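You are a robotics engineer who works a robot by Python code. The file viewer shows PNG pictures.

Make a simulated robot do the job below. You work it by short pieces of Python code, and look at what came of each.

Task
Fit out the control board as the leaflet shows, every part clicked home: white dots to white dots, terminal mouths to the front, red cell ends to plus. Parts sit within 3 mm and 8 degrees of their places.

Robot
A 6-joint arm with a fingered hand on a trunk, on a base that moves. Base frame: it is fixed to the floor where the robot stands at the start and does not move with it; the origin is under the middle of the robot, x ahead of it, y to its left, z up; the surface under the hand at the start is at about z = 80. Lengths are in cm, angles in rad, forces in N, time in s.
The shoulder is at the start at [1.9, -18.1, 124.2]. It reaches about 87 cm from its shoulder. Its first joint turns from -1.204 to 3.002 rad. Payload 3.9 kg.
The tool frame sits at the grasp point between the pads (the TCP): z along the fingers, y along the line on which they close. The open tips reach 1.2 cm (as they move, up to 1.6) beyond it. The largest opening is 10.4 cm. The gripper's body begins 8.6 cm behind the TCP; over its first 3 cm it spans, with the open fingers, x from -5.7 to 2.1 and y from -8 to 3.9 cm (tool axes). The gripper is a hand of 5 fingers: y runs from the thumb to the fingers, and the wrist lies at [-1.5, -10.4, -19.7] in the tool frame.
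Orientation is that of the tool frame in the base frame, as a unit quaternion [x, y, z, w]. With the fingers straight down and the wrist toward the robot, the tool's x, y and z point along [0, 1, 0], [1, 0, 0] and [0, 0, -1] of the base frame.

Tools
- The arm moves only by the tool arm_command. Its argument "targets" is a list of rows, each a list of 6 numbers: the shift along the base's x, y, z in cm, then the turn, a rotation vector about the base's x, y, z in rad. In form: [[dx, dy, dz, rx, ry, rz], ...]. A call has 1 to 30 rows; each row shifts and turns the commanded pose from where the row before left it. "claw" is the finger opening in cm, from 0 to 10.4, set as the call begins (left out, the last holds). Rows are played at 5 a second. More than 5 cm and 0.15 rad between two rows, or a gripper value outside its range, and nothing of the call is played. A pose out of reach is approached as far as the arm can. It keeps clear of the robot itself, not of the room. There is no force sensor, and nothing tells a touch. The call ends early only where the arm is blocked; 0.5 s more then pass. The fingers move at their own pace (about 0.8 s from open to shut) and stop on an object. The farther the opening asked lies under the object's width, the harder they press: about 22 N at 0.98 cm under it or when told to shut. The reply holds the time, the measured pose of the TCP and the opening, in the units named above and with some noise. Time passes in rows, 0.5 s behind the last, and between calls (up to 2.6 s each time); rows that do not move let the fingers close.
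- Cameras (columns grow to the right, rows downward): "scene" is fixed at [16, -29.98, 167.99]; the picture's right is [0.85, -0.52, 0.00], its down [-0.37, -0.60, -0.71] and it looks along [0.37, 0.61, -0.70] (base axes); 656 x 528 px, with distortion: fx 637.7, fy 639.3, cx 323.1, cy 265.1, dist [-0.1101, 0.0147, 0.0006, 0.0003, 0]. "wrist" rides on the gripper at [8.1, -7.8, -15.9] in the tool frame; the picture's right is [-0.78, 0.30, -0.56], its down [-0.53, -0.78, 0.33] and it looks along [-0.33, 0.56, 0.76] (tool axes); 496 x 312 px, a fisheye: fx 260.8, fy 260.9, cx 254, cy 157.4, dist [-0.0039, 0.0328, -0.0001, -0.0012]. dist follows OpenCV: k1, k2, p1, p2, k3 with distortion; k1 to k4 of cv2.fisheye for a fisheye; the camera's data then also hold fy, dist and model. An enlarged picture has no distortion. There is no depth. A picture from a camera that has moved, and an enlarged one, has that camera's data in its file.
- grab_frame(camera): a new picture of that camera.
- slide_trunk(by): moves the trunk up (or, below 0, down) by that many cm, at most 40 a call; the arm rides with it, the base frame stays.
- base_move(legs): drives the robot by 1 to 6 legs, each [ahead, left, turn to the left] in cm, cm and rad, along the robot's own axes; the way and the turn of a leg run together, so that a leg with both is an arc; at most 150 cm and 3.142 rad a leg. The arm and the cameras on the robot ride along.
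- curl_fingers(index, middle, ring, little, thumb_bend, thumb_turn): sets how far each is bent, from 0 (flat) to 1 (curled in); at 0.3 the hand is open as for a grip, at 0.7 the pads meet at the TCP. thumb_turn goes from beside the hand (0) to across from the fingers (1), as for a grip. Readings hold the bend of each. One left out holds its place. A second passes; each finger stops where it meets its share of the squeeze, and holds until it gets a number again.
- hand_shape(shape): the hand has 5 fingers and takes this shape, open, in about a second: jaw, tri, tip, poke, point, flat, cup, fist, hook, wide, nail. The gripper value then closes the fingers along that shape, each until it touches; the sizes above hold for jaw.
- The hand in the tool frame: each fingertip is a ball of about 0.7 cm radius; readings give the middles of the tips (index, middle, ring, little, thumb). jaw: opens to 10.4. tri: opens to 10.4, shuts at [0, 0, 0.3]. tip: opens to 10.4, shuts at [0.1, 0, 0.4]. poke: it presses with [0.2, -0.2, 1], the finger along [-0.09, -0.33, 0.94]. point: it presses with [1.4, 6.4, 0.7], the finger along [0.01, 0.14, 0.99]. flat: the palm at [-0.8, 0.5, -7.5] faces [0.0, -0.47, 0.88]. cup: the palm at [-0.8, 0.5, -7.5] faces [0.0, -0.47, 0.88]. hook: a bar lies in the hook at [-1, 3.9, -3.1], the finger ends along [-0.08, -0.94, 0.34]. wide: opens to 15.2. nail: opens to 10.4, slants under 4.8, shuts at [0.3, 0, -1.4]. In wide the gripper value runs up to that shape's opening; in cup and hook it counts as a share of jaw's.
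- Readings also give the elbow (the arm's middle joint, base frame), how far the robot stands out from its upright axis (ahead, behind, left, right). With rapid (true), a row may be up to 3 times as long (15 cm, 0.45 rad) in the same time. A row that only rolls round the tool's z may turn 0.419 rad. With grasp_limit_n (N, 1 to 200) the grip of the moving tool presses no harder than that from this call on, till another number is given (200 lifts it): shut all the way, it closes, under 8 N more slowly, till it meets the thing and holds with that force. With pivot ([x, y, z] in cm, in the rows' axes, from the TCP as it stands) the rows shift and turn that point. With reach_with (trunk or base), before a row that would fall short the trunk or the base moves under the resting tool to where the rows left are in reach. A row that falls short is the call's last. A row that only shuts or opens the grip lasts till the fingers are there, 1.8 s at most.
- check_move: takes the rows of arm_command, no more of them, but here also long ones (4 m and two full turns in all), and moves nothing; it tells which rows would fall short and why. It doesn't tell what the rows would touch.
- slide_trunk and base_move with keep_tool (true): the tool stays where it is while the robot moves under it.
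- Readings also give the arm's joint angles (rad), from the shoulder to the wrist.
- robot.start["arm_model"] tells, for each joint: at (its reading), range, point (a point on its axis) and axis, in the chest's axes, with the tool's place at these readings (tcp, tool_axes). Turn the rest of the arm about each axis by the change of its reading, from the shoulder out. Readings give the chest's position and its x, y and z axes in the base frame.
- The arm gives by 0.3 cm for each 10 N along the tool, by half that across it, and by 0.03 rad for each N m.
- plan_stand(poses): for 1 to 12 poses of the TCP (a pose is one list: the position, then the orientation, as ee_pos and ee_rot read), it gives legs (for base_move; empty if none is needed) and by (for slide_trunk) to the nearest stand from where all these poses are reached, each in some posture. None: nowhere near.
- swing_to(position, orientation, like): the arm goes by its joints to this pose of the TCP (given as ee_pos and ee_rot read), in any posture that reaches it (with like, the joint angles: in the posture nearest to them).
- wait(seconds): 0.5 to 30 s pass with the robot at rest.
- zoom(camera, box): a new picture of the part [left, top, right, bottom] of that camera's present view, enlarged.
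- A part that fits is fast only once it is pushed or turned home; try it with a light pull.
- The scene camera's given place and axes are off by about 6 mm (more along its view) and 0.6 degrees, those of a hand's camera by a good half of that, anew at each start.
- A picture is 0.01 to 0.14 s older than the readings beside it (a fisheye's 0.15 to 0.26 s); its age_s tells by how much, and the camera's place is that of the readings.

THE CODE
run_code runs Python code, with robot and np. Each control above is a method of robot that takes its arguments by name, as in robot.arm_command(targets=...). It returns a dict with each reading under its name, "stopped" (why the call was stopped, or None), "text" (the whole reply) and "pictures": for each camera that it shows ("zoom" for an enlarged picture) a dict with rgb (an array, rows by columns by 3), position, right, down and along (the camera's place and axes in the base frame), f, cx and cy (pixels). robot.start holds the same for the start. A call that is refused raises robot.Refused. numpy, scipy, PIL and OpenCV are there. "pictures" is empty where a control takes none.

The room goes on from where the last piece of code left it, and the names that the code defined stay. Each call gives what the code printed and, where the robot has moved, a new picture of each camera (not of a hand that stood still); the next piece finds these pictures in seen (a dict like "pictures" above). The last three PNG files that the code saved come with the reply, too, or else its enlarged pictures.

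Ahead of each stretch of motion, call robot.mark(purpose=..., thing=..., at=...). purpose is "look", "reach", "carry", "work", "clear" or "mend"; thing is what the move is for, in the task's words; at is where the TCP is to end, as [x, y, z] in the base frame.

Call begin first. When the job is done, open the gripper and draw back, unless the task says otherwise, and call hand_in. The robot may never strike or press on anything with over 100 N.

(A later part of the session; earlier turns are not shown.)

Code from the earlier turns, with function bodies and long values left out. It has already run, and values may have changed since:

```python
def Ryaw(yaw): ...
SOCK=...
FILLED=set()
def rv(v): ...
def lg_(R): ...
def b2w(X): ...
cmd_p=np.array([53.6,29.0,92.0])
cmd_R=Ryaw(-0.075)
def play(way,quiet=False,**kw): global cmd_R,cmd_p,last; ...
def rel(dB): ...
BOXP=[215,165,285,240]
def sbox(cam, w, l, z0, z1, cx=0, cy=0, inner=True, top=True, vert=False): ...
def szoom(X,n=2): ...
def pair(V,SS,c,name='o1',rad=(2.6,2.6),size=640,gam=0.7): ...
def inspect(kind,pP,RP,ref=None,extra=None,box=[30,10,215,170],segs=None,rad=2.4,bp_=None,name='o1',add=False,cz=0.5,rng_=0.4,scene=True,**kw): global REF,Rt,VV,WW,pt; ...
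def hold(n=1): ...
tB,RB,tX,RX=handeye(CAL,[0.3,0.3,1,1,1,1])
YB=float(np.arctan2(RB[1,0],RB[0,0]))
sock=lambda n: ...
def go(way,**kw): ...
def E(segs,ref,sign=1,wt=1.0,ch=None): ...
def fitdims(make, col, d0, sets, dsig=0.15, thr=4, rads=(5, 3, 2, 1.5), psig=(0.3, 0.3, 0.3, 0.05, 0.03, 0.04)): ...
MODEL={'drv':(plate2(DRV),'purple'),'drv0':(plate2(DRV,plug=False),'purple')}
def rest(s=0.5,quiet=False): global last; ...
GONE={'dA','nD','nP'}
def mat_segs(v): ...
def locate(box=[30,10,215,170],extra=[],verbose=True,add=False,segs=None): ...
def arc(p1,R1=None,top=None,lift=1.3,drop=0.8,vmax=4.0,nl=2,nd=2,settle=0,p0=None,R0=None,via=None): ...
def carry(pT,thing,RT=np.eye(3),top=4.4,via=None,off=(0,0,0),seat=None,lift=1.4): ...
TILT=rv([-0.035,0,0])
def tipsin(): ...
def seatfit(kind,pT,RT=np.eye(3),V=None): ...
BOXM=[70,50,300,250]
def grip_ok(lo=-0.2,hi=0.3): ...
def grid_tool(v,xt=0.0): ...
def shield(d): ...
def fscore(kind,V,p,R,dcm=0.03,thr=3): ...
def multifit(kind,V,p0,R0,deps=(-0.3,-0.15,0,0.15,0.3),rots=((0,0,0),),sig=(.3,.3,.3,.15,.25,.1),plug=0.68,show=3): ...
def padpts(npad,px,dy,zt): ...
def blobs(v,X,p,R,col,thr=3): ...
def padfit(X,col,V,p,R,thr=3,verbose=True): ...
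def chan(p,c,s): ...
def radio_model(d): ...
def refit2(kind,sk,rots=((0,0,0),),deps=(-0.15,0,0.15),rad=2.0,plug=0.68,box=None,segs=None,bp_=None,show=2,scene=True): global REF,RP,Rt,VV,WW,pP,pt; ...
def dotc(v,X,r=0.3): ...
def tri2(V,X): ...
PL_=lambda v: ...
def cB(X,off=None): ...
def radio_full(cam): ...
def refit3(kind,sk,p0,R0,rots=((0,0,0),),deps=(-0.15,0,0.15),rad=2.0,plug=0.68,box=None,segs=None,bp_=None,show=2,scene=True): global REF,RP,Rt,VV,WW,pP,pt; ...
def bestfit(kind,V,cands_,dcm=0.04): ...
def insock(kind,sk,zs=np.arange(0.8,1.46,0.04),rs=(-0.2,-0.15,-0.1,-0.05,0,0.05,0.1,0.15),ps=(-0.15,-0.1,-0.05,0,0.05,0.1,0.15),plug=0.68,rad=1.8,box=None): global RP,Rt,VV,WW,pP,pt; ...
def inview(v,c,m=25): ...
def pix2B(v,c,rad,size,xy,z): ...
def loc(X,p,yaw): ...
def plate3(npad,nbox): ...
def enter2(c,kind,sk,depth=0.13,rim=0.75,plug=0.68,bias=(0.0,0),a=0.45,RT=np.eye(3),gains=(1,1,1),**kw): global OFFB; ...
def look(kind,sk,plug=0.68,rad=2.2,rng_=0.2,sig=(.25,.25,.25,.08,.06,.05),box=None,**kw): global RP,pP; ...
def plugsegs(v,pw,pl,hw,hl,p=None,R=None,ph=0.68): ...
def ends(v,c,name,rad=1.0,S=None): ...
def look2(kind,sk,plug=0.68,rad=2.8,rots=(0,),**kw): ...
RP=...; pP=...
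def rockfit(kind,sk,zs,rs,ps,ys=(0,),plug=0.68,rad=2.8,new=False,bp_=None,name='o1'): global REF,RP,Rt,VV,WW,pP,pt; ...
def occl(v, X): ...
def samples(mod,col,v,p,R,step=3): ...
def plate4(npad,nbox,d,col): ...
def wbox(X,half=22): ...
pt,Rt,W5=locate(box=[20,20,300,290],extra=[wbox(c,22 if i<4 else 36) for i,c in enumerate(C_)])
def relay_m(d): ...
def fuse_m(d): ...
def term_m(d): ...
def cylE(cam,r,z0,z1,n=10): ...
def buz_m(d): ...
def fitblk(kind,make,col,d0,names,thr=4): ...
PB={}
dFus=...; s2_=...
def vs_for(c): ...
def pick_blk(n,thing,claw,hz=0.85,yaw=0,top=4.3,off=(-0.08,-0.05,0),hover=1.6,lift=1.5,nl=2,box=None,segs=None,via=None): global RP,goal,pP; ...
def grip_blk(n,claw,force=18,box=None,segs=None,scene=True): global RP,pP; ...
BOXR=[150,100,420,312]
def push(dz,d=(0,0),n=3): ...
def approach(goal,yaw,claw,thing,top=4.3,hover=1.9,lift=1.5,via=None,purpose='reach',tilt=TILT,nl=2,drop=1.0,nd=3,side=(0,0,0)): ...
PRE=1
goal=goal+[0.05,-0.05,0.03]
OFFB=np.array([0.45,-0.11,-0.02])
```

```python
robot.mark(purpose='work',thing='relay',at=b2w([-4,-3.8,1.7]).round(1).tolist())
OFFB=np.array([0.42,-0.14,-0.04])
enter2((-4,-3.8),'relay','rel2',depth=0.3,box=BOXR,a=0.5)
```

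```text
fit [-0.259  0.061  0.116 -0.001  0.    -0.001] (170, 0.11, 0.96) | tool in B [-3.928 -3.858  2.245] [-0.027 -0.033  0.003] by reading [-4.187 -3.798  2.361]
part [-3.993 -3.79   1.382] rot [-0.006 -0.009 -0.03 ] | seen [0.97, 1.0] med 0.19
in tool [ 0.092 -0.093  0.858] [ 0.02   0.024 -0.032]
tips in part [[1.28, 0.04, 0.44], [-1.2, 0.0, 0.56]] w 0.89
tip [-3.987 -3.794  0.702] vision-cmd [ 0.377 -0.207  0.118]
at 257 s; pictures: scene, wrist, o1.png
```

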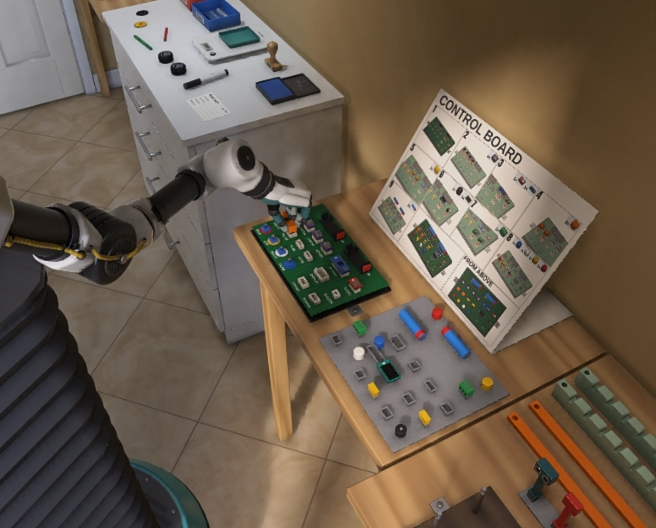

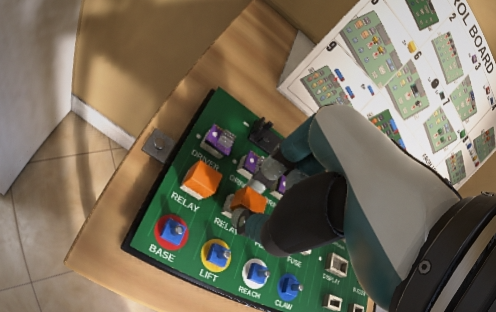

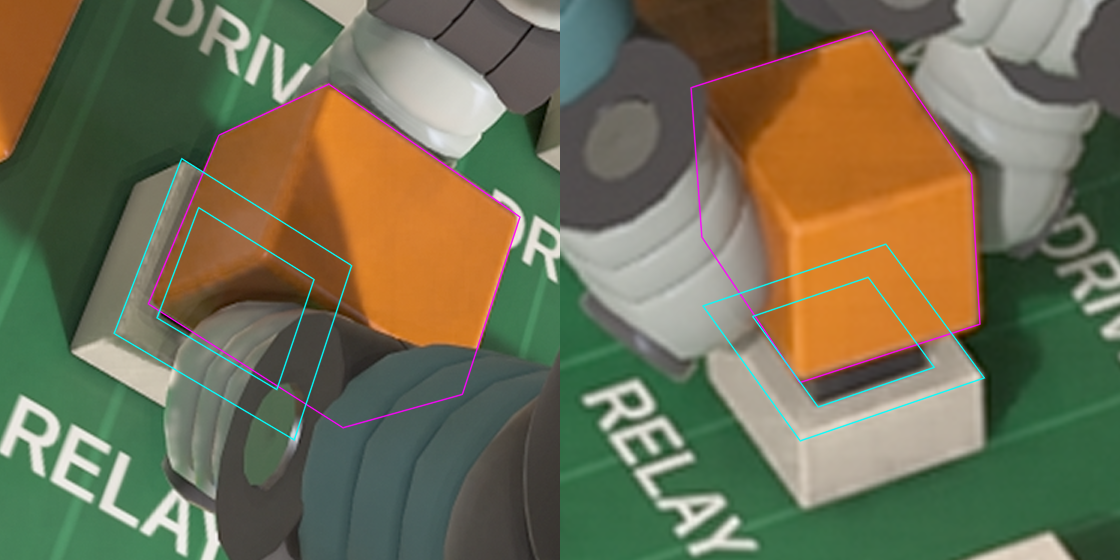

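```python
def push(dz,d=(0,0),n=3,rot=(0,0,0)):
    go([(rel([d[0]*min(1,2*i/n),d[1]*min(1,2*i/n),-dz*i/n]),rv(RB@np.array(rot,float)*min(1,2*i/n))@cmd_R) for i in range(1,n+1)],quiet=True); rest(quiet=True)
def look_at(kind,sk,p,R=np.eye(3),rng_=0.2,rad=2.2,box=None,plug=0.68,sig=(.25,.25,.25,.08,.06,.05),**kw):
    global pP,RP
    pP,RP=inspect(kind,np.array(p,float),R,box=box or BOXR,extra=sock(sk) if sk in SOCK else None,rad=rad,cz=0,rng_=rng_,sig=sig,thr=3,**kw); tipsin(); print('tip',pP+RP@[0,0,-plug],'vision-cmd',pt-RB.T@(cmd_p-tB))
push(1.0,(-0.01,0),n=4,rot=(0,0,0.025))
look_at('relay','rel2',[-4,-3.8,0.85])
```

```text
fit [-0.106  0.112  0.204 -0.001  0.    -0.   ] (157, 0.11, 0.99) | tool in B [-3.959 -3.8    1.617] [-0.025 -0.034  0.026] by reading [-4.065 -3.688  1.821]
part [-4.006 -3.788  0.808] rot [-0.008 -0.011  0.017] | seen [0.96, 0.98] med 0.21
in tool [ 0.034 -0.074  0.806] [ 0.017  0.023 -0.009]
tips in part [[1.27, 0.06, 0.38], [-1.22, 0.08, 0.51]] w 0.9
tip [-3.998 -3.793  0.128] vision-cmd [ 0.356 -0.149  0.49 ]
at 258 s; pictures: scene, wrist, o1.png
```

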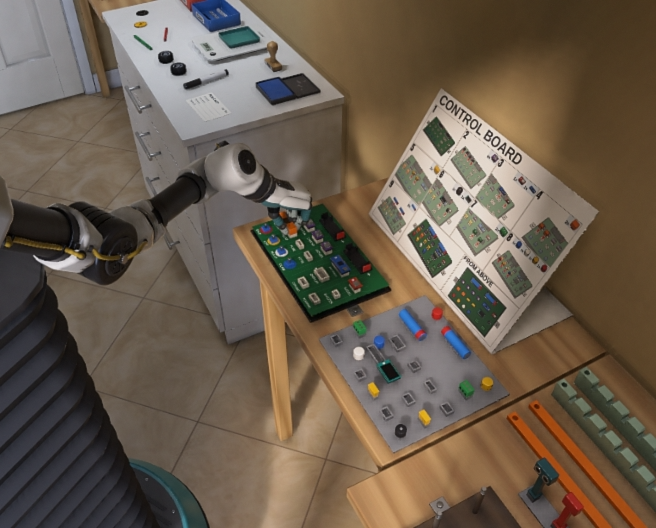

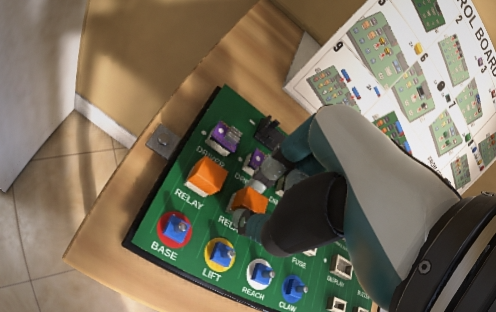

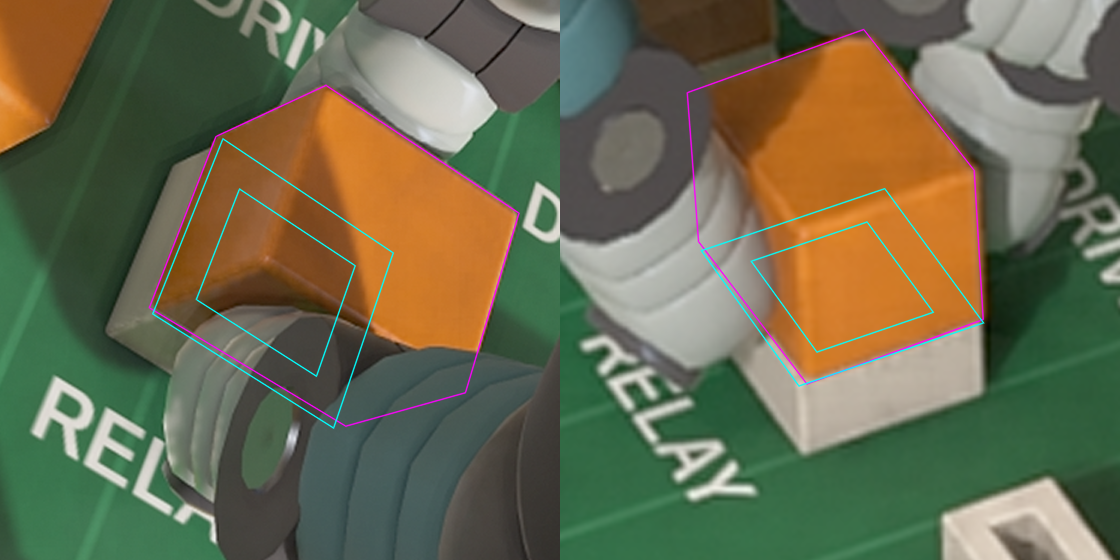

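```python
def tug(kind,sk,c,z=0.80,pull=0.17,tol=0.04,**kw):
    m=pt-RB.T@(cmd_p-tB); dz=m[2]-OFFB[2]+pull+0.04
    go([(rel([0,0,dz*0.6]),cmd_R),(rel([0,0,dz]),cmd_R)],quiet=True); rest(quiet=True)
    look_at(kind,sk,[c[0],c[1],z+0.03],rng_=0.1,**kw)
    assert abs(pP[2]-z)<tol, 'not held'
tug('relay','rel2',(-4,-3.8)); FILLED.add('rel2')
PB['fA']=('fuse',PB['fA'][1]+[0.06,0.02,0],PB['fA'][2])
goal=pick_blk('fA','fuse',2.1,top=4.5,lift=1.9,off=(-0.06,0.14,0.0))
```

```text
fit [-0.111  0.154  0.083 -0.     0.    -0.   ] (159, 0.09, 0.99) | tool in B [-3.956 -3.822  1.727] [-0.027 -0.027  0.026] by reading [-4.067 -3.668  1.811]
part [-4.005 -3.791  0.81 ] rot [-0.001 -0.014  0.018] | seen [0.96, 0.98] med 0.28
in tool [ 0.058 -0.073  0.914] [ 0.026  0.013 -0.009]
tips in part [[1.27, 0.05, 0.48], [-1.24, 0.11, 0.59]] w 0.9
tip [-3.995 -3.792  0.13 ] vision-cmd [ 0.36  -0.171 -0.179]
t 265.8 ee [53.07 16.44 84.17] ee-cmd [ 0.197 -0.221 -0.045] [-0.     0.002  0.002] w 2.01 tips [-0.08, 1.83, 0.35] [0.06, -1.77, 0.23]
fit [ 0.197 -0.041 -0.084 -0.001  0.     0.001] (773, 0.18, 0.86) | tool in B [ -8.574 -44.067   2.563] [ 0.001 -0.033  0.001] by reading [ -8.377 -44.108   2.48 ]
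part [ -8.567 -44.073  -0.263] rot [0.001 0.001 0.01 ] | seen [0.94, 0.94] med 0.25
in tool [-0.008 -0.087  2.825] [0.001 0.034 0.009]
tips in part [[1.83, -0.09, 2.54], [-1.77, 0.09, 2.54]] w 2.01
vision-cmd [ 0.016 -0.164  0.038]
at 266 s; pictures: scene, wrist, o1.png
```

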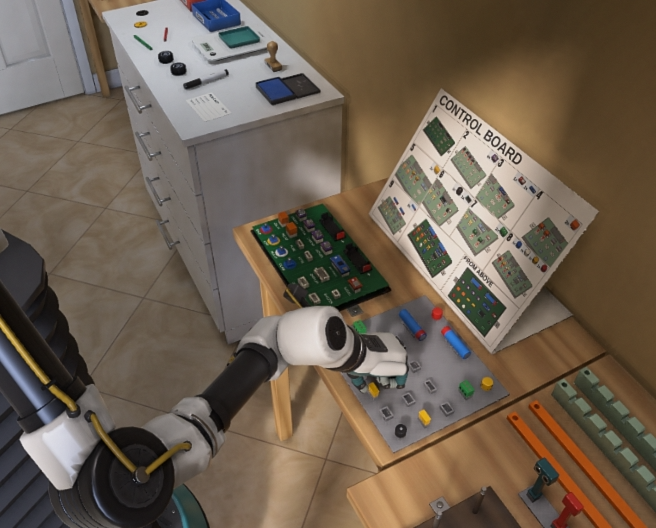

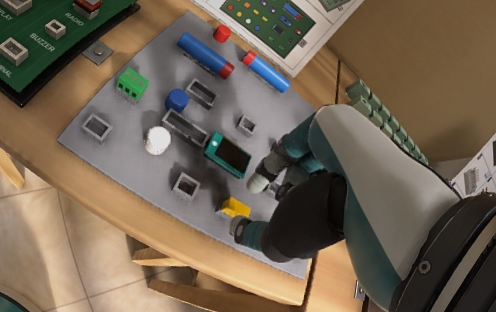

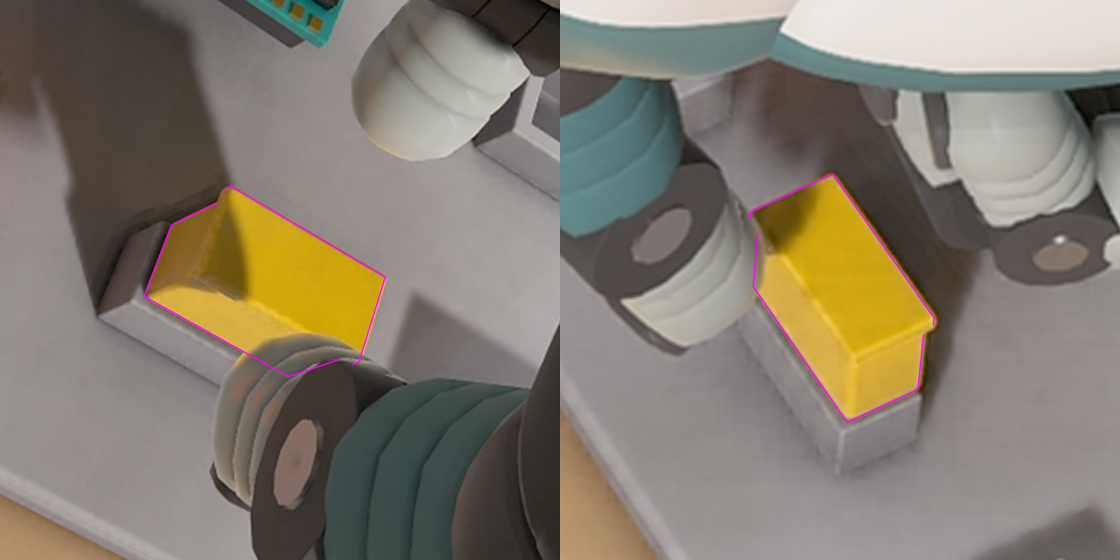

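```python
goal=goal+[0.04,-0.04,0.0]
grip_blk('fA',1.6,force=14)
```

```text
t 269.2 ee [52.96 16.38 82.48] ee-cmd [ 0.014 -0.23  -0.099] [-0.003  0.003 -0.001] w 0.32 tips [0.6, 0.71, 0.38] [0.08, -1.02, 0.3]
fit [ 0.025  0.015 -0.068 -0.002 -0.001  0.   ] (787, 0.2, 0.87) | tool in B [ -8.506 -44.192   0.858] [-0.001 -0.032 -0.001] by reading [ -8.481 -44.177   0.79 ]
part [ -8.586 -44.029  -0.246] rot [-0.024  0.03   0.04 ] | seen [0.61, 0.14] med 0.31
in tool [ 0.164 -0.115  1.101] [-0.022  0.062  0.041]
tips in part [[0.8, 0.39, 0.78], [-0.96, -0.06, 0.74]] w 0.32
tool [ -8.506 -44.192   0.858]
at 269 s; pictures: scene, wrist, o1.png
```

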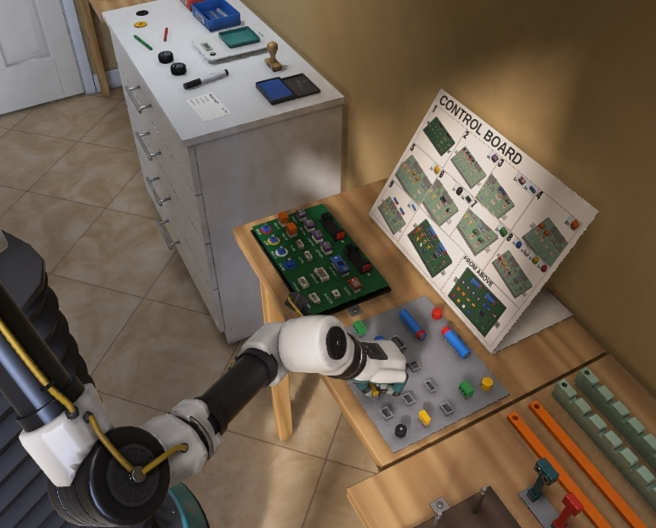

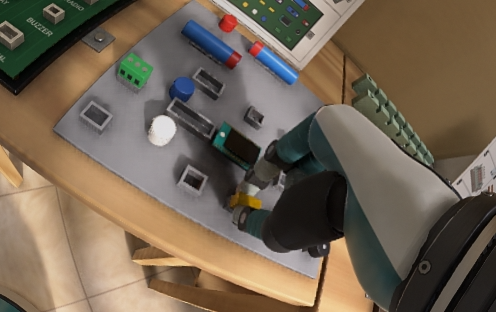

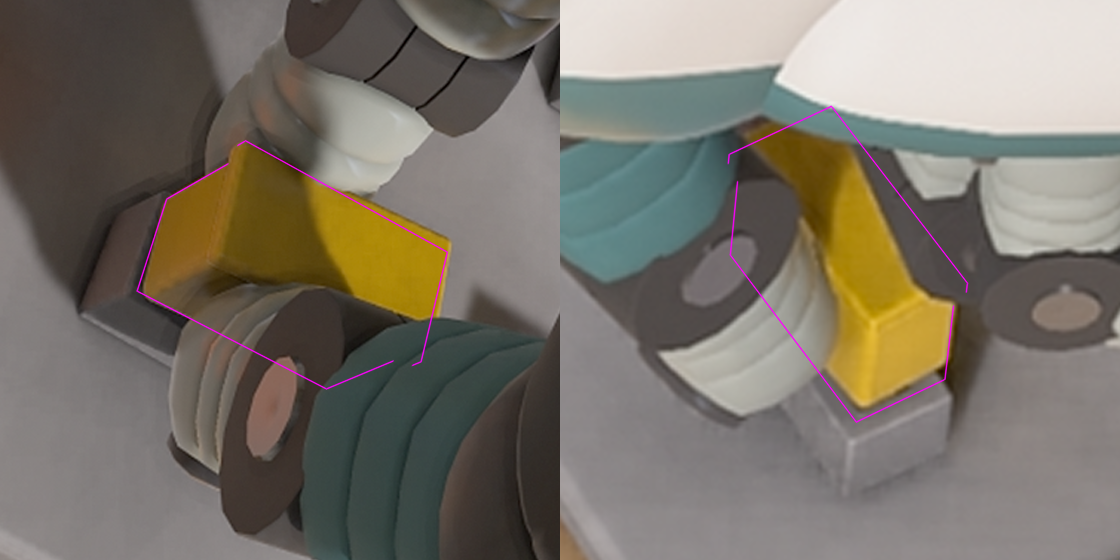

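```python
robot.mark(purpose='mend',thing='fuse',at=b2w(pt).round(1).tolist())
play(hold(1),claw=0,grasp_limit_n=5,quiet=True); rest()
pt,Rt,WW=locate(box=BOXM,segs=mat_segs,extra=[BOXP]); VV=[WW[1],szoom(pP)]
pP,RP,SS=multifit('fuse',VV,np.array([-8.57,-44.05,-0.2]),np.eye(3),deps=(0,),rots=((0,0,0),(0,0,0.1),(0,0,0.2),(-0.08,0,0.12),(0,0.08,0.12)),sig=(.15,.15,.12,.1,.1,.15)); REF=(Rt.T@(pP-pt),Rt.T@RP); tipsin()
pair(VV,[[S] for S in SS],pP+[0,0,0.5],rad=(2,2),size=600)
```

```text
t 270.4 ee [53.   16.44 82.6 ] ee-cmd [ 0.054 -0.17   0.021] [-0.001  0.001 -0.001] w 0.36 tips [0.06, 0.9, 0.43] [0.21, -1.05, 0.32]
fit [ 0.041 -0.035  0.039 -0.001 -0.002 -0.002] (784, 0.19, 0.88) | tool in B [ -8.487 -44.079   0.871] [-0.    -0.033  0.001] by reading [ -8.446 -44.114   0.91 ]
1.415 [ -8.569 -43.996  -0.134] [-0.019  0.036 -0.09 ] tip [ -8.594 -44.008  -0.813]
1.415 [ -8.569 -43.996  -0.134] [-0.02   0.036 -0.09 ] tip [ -8.594 -44.008  -0.813]
1.415 [ -8.57  -43.996  -0.133] [-0.02   0.036 -0.09 ] tip [ -8.594 -44.008  -0.813]
tips in part [[0.97, 0.05, 0.64], [-0.99, 0.03, 0.62]] w 0.36
at 270 s; pictures: scene, wrist, o1.png
```

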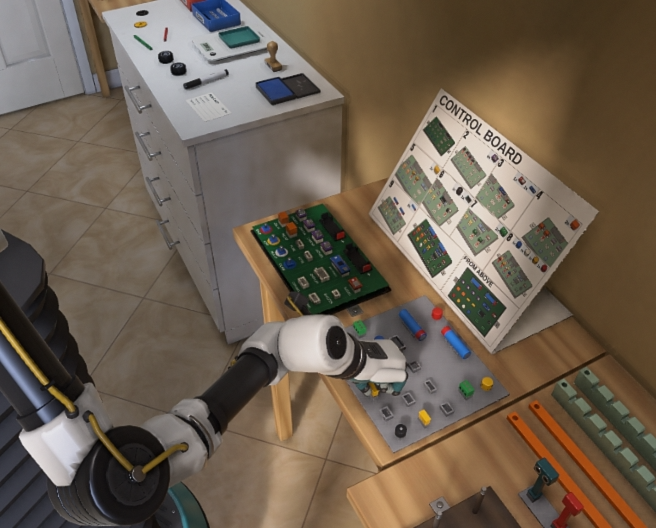

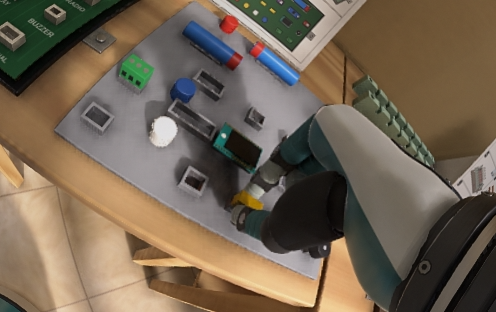

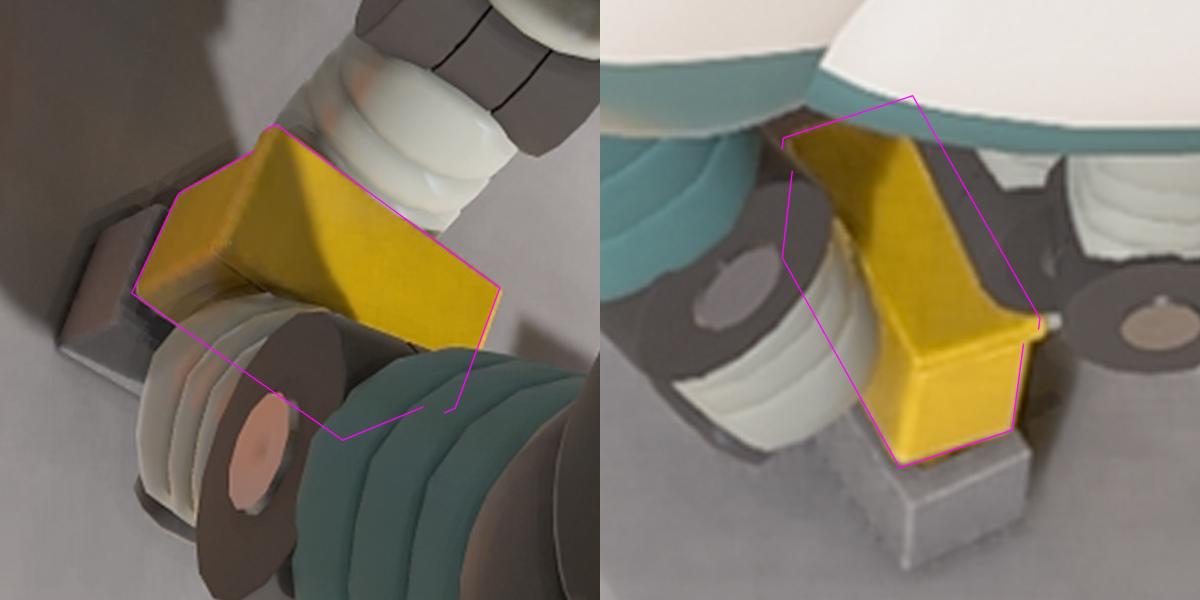

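```python
GONE.add('fA'); OFFB=np.array([0.33,-0.17,-0.05])
REF=(REF[0],Rt.T@rv(np.array([-0.01,0.02,-0.07])))
carry([-4,-7.6,1.85],'fuse',off=-OFFB,top=4.5)
look('fuse','fus1',box=BOXR,sig=(.25,.25,.25,.08,.08,.1))
```

```text
t 275.3 ee [59.92 52.39 84.55] ee-cmd [-0.06  -0.217 -0.053] [ 0.001 -0.002 -0.003] w 0.39 tips [0.16, 0.78, 0.41] [-0.07, -1.09, 0.33]
fit [-0.145  0.002  0.114 -0.    -0.    -0.   ] (192, 0.09, 0.99) | tool in B [-4.16  -7.741  2.738] [ 0.012 -0.055  0.069] by reading [-4.305 -7.738  2.852]
part [-4.269 -7.686  1.809] rot [0.006 0.013 0.114] | seen [0.93, 1.0] med 0.26
in tool [ 0.053 -0.156  0.923] [-0.003  0.069  0.045]
tips in part [[0.9, 0.06, 0.58], [-0.98, -0.08, 0.53]] w 0.39
tip [-4.278 -7.683  1.129] vision-cmd [ 0.102 -0.223 -0.167]
at 275 s; pictures: scene, wrist, o1.png
```

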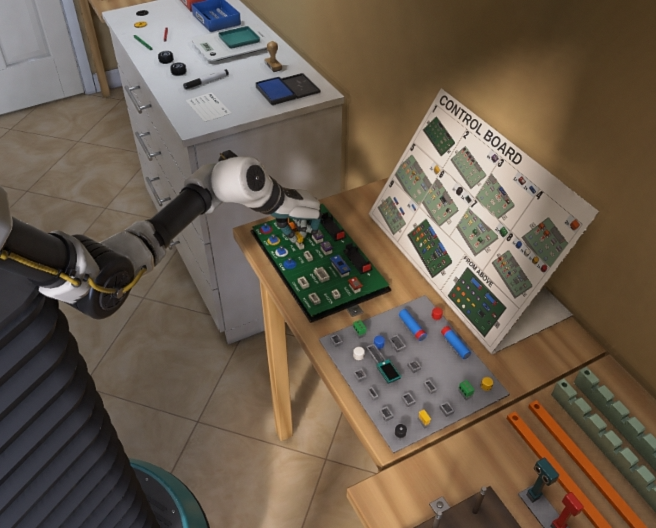

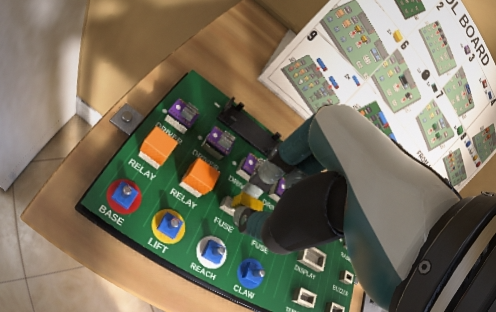

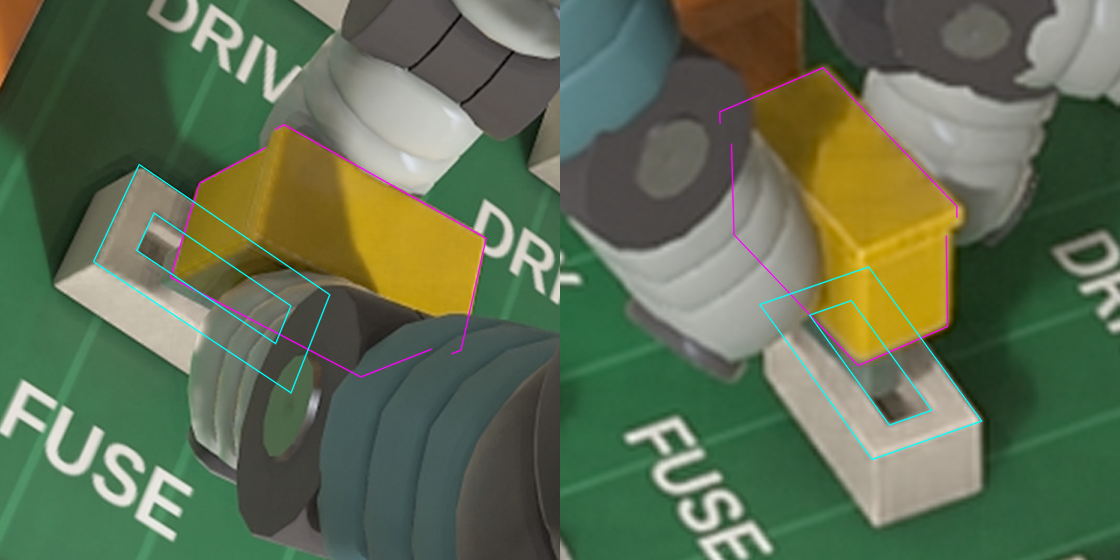

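```python
def fuse_m(d):
    w,l,hh,bw,bl,ct=d
    def f(cam):
        cap=sbox(cam,w,l,hh-ct,hh,inner=False,vert=True); cap=[s for s in cap if s[:,2].max()>hh-1e-6]
        body=[s for s in sbox(cam,bw,bl,0,hh-ct-0.2,inner=False,top=False,vert=True)]
        return E(cap,(0,0,hh-0.3))+E(body,(0,0,hh/2))
    return f
USEOCC=False
d2,ps=fitdims(fuse_m,'yellow',dFus,[(VV,pP,RP),(s2_[1][0],PB['fB'][1],PB['fB'][2])],dsig=0.08,thr=4,rads=(3,2,2,1.5),psig=(0.1,0.1,0.1,0.05,0.05,0.08))
USEOCC=True
pair(VV,[[np.array([e[0] for e in fuse_m(d2)(ps[0][1].T@(v['position']-ps[0][0]))])@ps[0][1].T+ps[0][0]] for v in VV],pP+[0,0,0.4],rad=(1.7,1.7),size=700)
```

```text
dims [0.945 1.963 1.259 0.836 1.831 0.12 ]
  pose [-4.276 -7.676  1.822] [0.026 0.03  0.127]
  pose [ -4.119 -52.226  -0.256] [-0.008  0.014 -0.002]
at 275 s; pictures: o1.png
```

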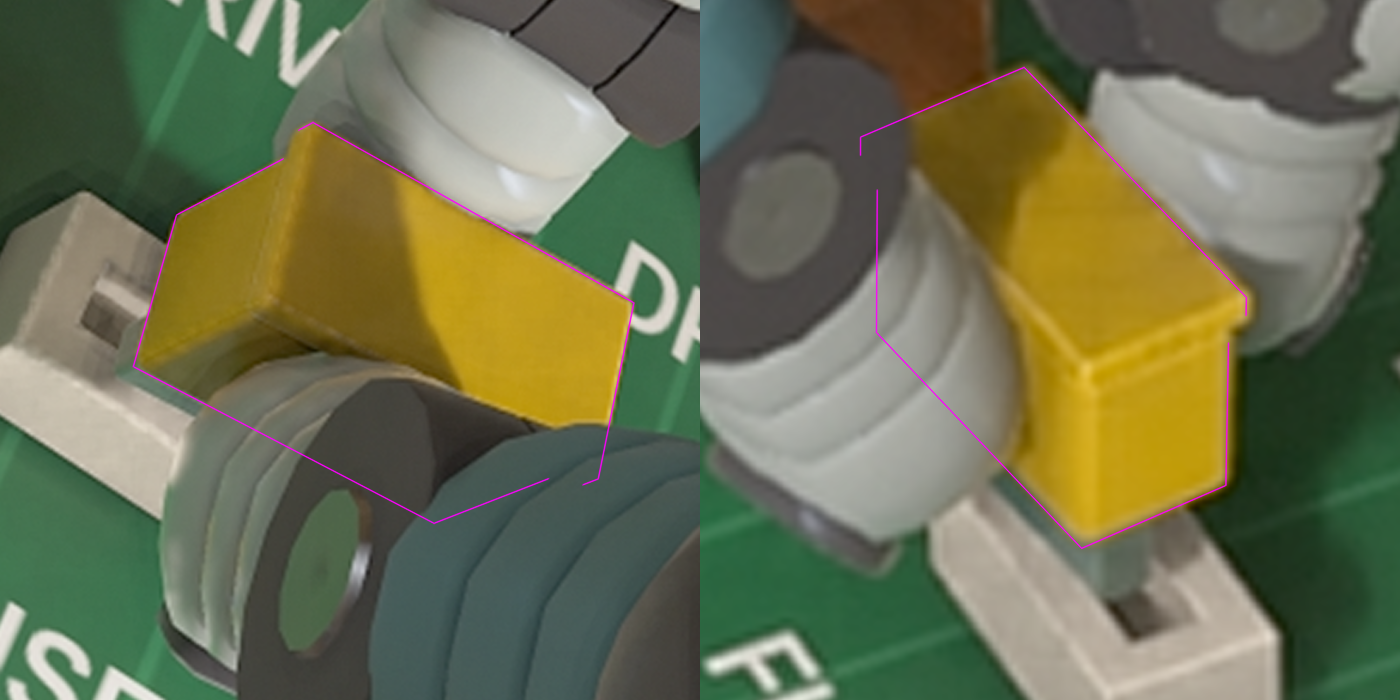

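```python
MODEL['fuse']=(fuse_m([0.96,1.97,1.265,0.84,1.835,0.12]),'yellow')
pP,RP=(pP+ps[0][0])/2,rv((lg_(RP)+lg_(ps[0][1]))/2); REF=(Rt.T@(pP-pt),Rt.T@RP)
robot.mark(purpose='work',thing='fuse',at=b2w([-4,-7.6,1.7]).round(1).tolist())
OFFB=np.array([0.24,-0.19,-0.08])
enter2((-4,-7.6),'fuse','fus1',depth=-0.1,box=BOXR,a=0.55,sig=(.25,.25,.25,.08,.08,.1))
def showplug(pw,pl,sk,rad=1.5,cz=0.0):
    pair(VV,[[np.array(sbox(RP.T@(v['position']-pP),pw,pl,-0.68,0,top=False,vert=True))@RP.T+pP,sock(sk)(v)] for v in VV],pP+[0,0,cz],rad=(rad,rad),size=640)
showplug(0.26,1.34,'fus1')
```

```text
fit [-0.077  0.013  0.179 -0.     0.     0.   ] (150, 0.09, 0.99) | tool in B [-3.937 -7.629  2.472] [-0.008 -0.075 -0.048] by reading [-4.014 -7.616  2.652]
part [-4.009 -7.601  1.554] rot [-0.02  -0.01   0.022] | seen [0.96, 1.0] med 0.18
in tool [ 0.03  -0.142  0.91 ] [-0.01   0.064  0.071]
tips in part [[0.97, 0.06, 0.56], [-0.99, -0.04, 0.52]] w 0.39
tip [-4.002 -7.614  0.874] vision-cmd [ 0.143 -0.177 -0.112]
at 277 s; pictures: scene, wrist, o1.png
```

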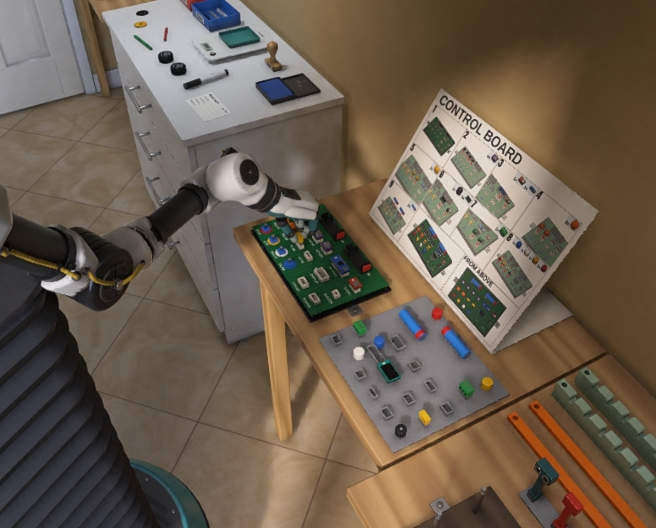

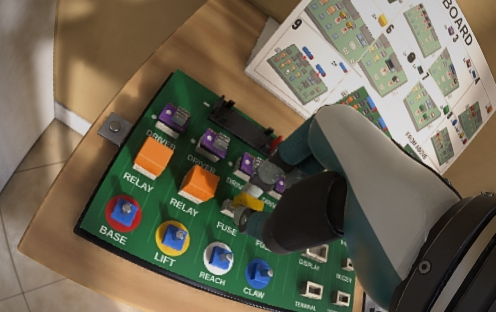

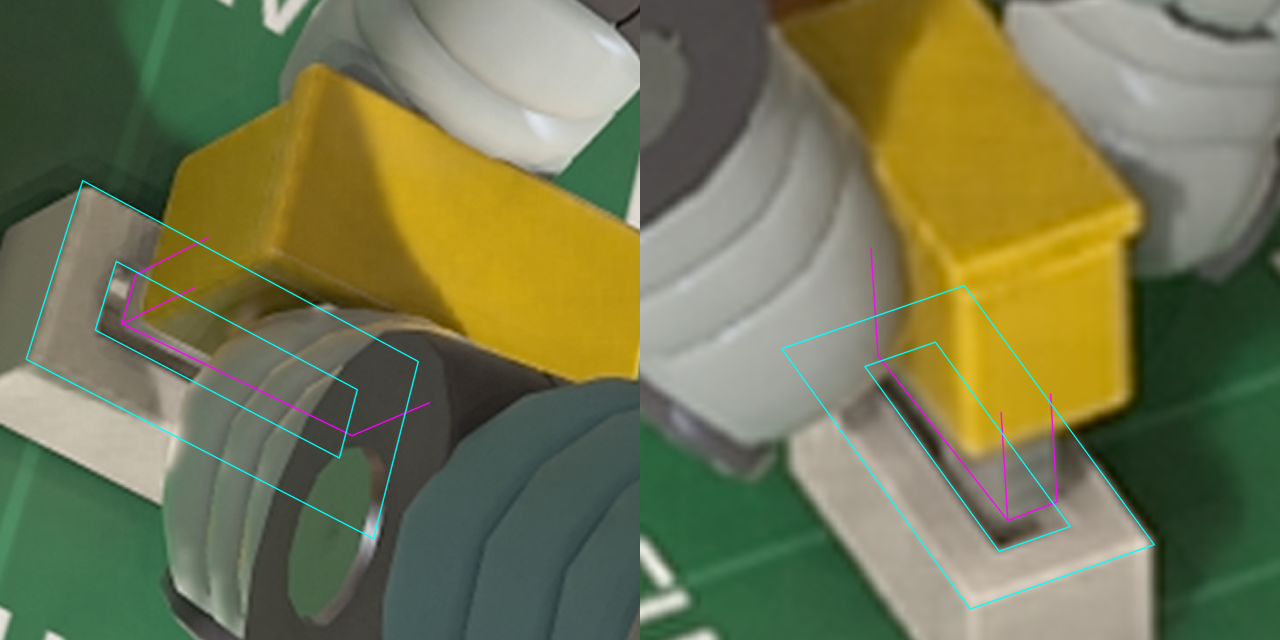

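```python
OFFB=np.array([0.17,-0.19,-0.11])
push(0.4,(0.0,0.015),n=2,rot=(0.01,0,-0.02))
look('fuse','fus1',box=BOXR,sig=(.25,.25,.25,.08,.08,.1))
```

```text
fit [-0.245 -0.019  0.041 -0.    -0.    -0.001] (141, 0.1, 0.97) | tool in B [-3.898 -7.616  2.221] [-0.    -0.077 -0.067] by reading [-4.143 -7.636  2.262]
part [-4.004 -7.569  1.376] rot [-0.019 -0.024 -0.078] | seen [0.95, 0.83] med 0.16
in tool [ 0.038 -0.174  0.834] [-0.021  0.052 -0.01 ]
tips in part [[1.0, 0.13, 0.48], [-0.98, -0.02, 0.47]] w 0.44
tip [-3.988 -7.582  0.696] vision-cmd [ 0.182 -0.18   0.036]
at 278 s; pictures: scene, wrist, o1.png
```

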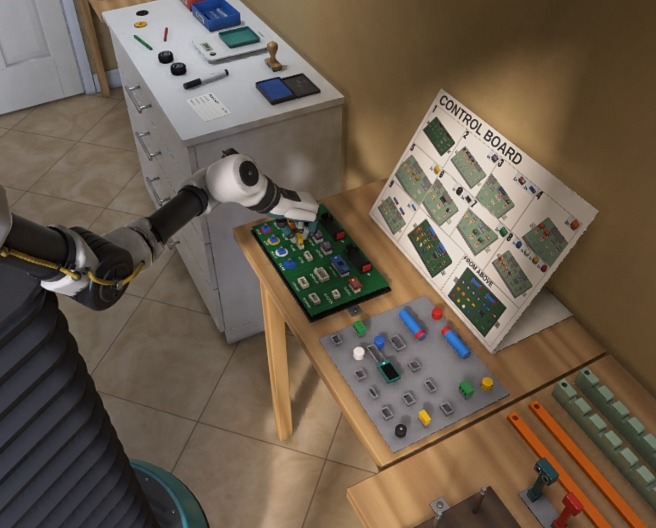

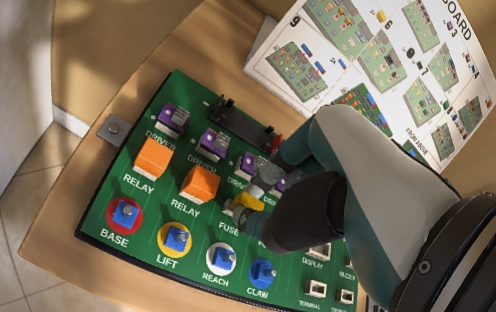

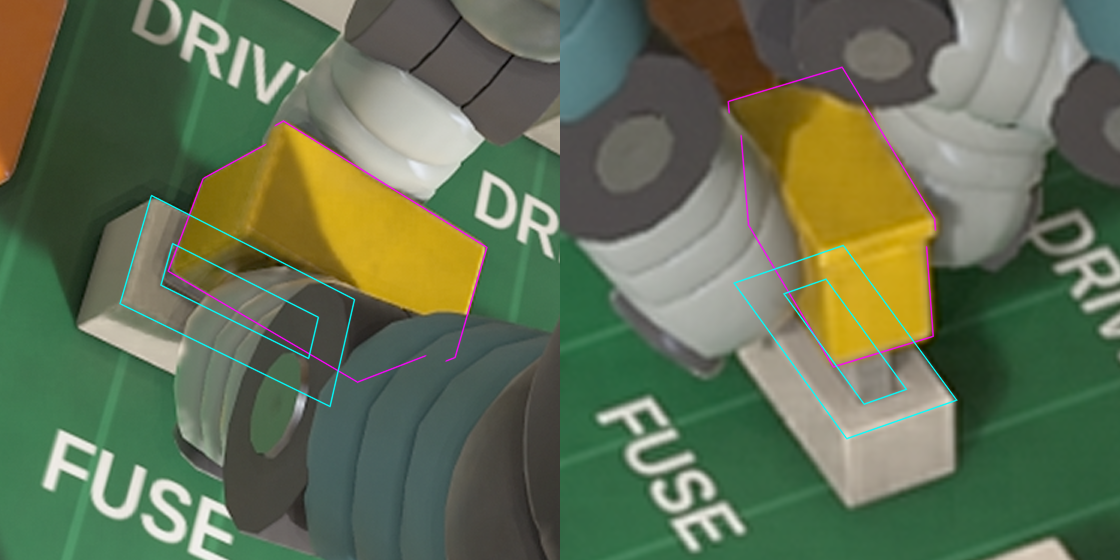

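```python
R1=rv(RB@np.array([0.01,0.02,0.05]))@cmd_R
go([(rel([0,-0.01,0]),R1)]+[(rel([-0.01,-0.025,-dz]),R1) for dz in(0.2,0.45,0.7,0.9)],quiet=True,claw=0,grasp_limit_n=9); rest(quiet=True)
look_at('fuse','fus1',[-4,-7.6,1.0],rng_=0.3,sig=(.25,.25,.25,.08,.08,.1))
```

```text
fit [-0.23   0.056  0.066 -0.    -0.    -0.001] (165, 0.1, 0.99) | tool in B [-3.803 -7.553  1.845] [ 0.016 -0.056 -0.024] by reading [-4.033 -7.497  1.912]
part [-3.961 -7.547  1.131] rot [-0.056  0.02  -0.008] | seen [0.9, 0.88] med 0.19
in tool [-0.01  -0.199  0.705] [-0.073  0.076  0.017]
tips in part [[0.92, 0.11, 0.4], [-0.9, 0.01, 0.39]] w 0.46
tip [-3.975 -7.585  0.452] vision-cmd [ 0.287 -0.091  0.561]
at 280 s; pictures: scene, wrist, o1.png
```

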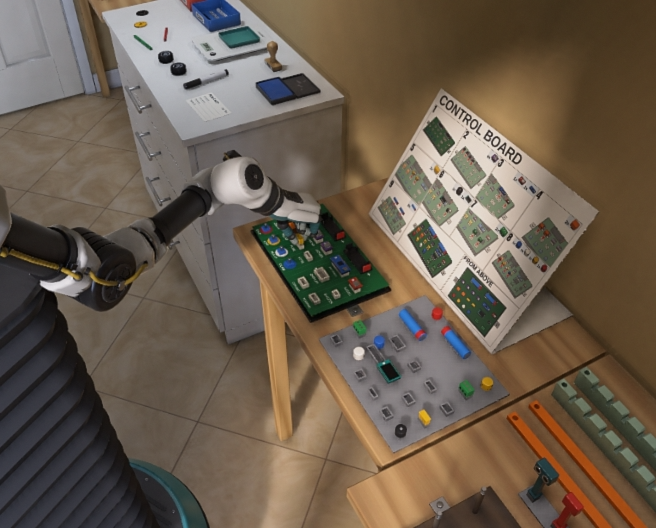

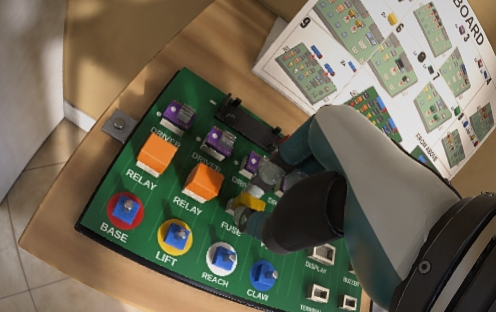

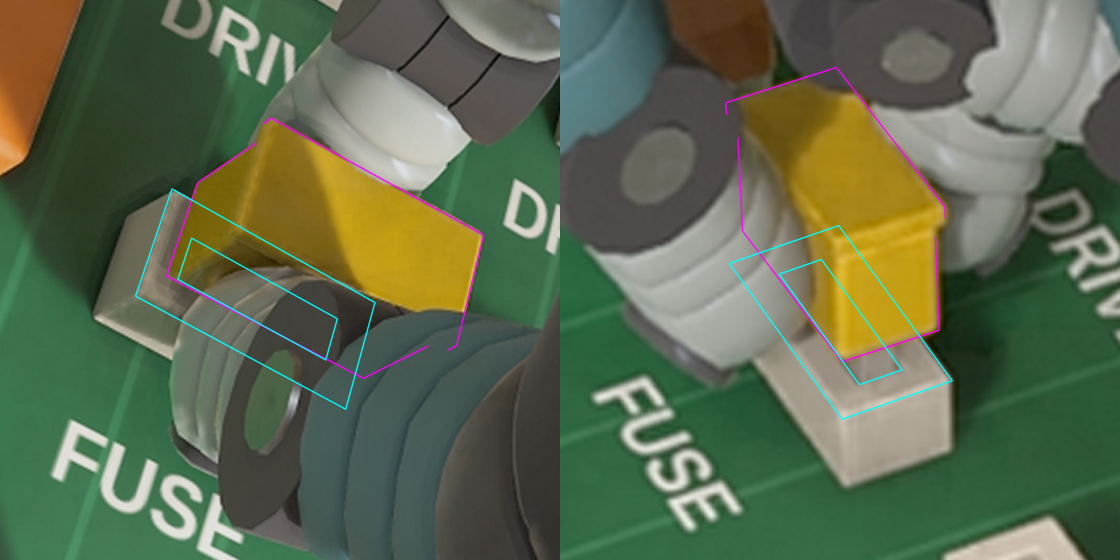

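```python
go([(rel(d),cmd_R) for d in([-0.04,-0.06,0.0],[-0.06,-0.1,-0.06],[-0.06,-0.1,-0.15])],quiet=True); rest(quiet=True)
look_at('fuse','fus1',[-4,-7.6,1.0],rng_=0.2,sig=(.25,.25,.25,.08,.08,.1)); print(last['fingertips'])
```

```text
fit [-0.239  0.055  0.185 -0.    -0.    -0.001] (161, 0.12, 0.98) | tool in B [-3.854 -7.677  1.537] [ 0.017 -0.056 -0.024] by reading [-4.093 -7.622  1.722]
part [-3.987 -7.625  0.815] rot [-0.    -0.006 -0.013] | seen [0.97, 0.89] med 0.2
in tool [ 0.036 -0.174  0.714] [-0.017  0.051  0.011]
tips in part [[0.91, 0.09, 0.38], [-0.92, -0.01, 0.42]] w 0.46
tip [-3.983 -7.625  0.135] vision-cmd [ 0.296 -0.115  0.403]
[[0.14, 0.75, 0.38], [-0.77, -0.18, -5.8], [-2.54, -0.53, -6.48], [-3.74, -0.56, -7.02], [0.02, -1.07, 0.25]]
at 281 s; pictures: scene, wrist, o1.png
```

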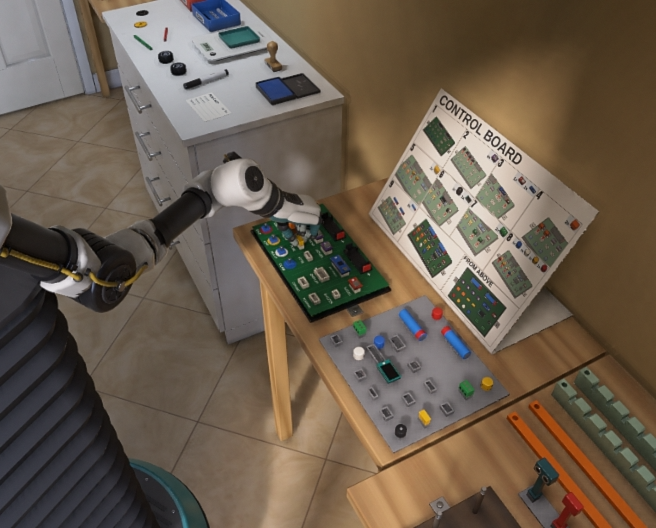

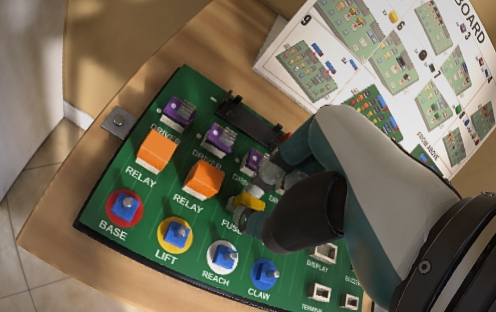

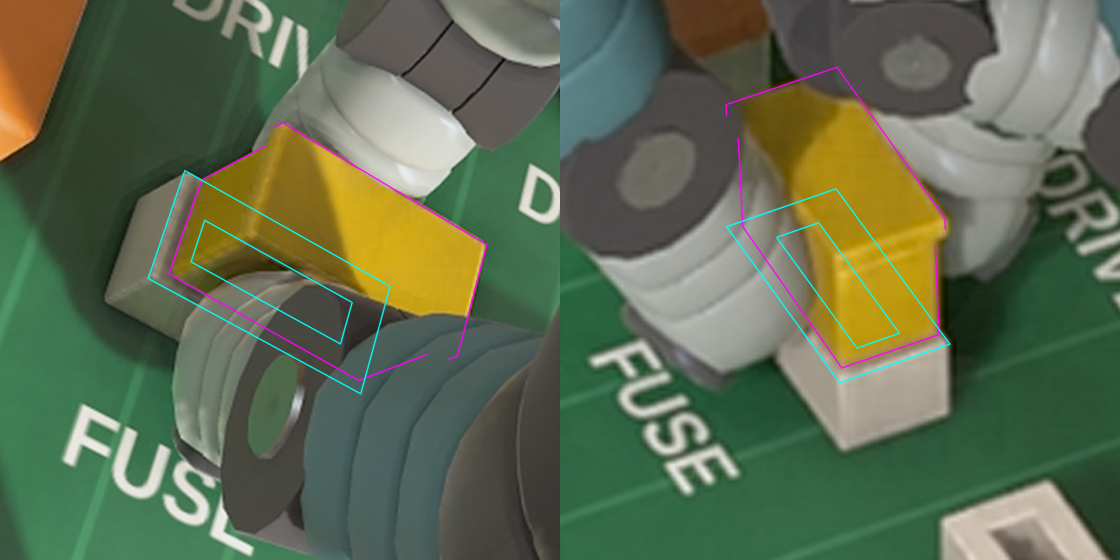

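```python
tug('fuse','fus1',(-4,-7.6),pull=0.13,sig=(.25,.25,.25,.08,.08,.1)); FILLED.add('fus1')
goal=pick_blk('fB','fuse',1.7,top=4.5,lift=2.0,off=(-0.02,0.15,0.0))
```

```text
fit [-0.011  0.053  0.087 -0.001  0.     0.002] (161, 0.11, 0.99) | tool in B [-3.929 -7.713  1.695] [ 0.014 -0.051 -0.021] by reading [-3.94  -7.66   1.782]
part [-4.009 -7.631  0.807] rot [ 0.015 -0.011 -0.012] | seen [0.88, 0.94] med 0.19
in tool [ 0.068 -0.127  0.884] [0.001 0.04  0.009]
tips in part [[0.87, -0.01, 0.57], [-0.96, 0.02, 0.57]] w 0.3
tip [-4.002 -7.62   0.127] vision-cmd [ 0.221 -0.151 -0.122]
t 288.7 ee [56.8   8.12 84.32] ee-cmd [ 0.084 -0.052  0.103] [ 0.006 -0.001 -0.004] w 1.56 tips [-0.06, 1.48, 0.34] [-0.04, -1.63, 0.36]
fit [ 0.099  0.083  0.097 -0.004  0.002 -0.   ] (1208, 0.19, 0.95) | tool in B [ -4.119 -52.199   2.535] [ 0.01  -0.037 -0.004] by reading [ -4.019 -52.117   2.633]
part [ -4.12  -52.216  -0.266] rot [ 0.003 -0.005 -0.   ] | seen [0.99, 1.0] med 0.2
in tool [-0.044 -0.105  2.8  ] [-0.007  0.033  0.003]
tips in part [[1.5, -0.04, 2.51], [-1.6, -0.01, 2.39]] w 1.56
vision-cmd [-0.012 -0.127  0.005]
at 289 s; pictures: scene, wrist, o1.png
```

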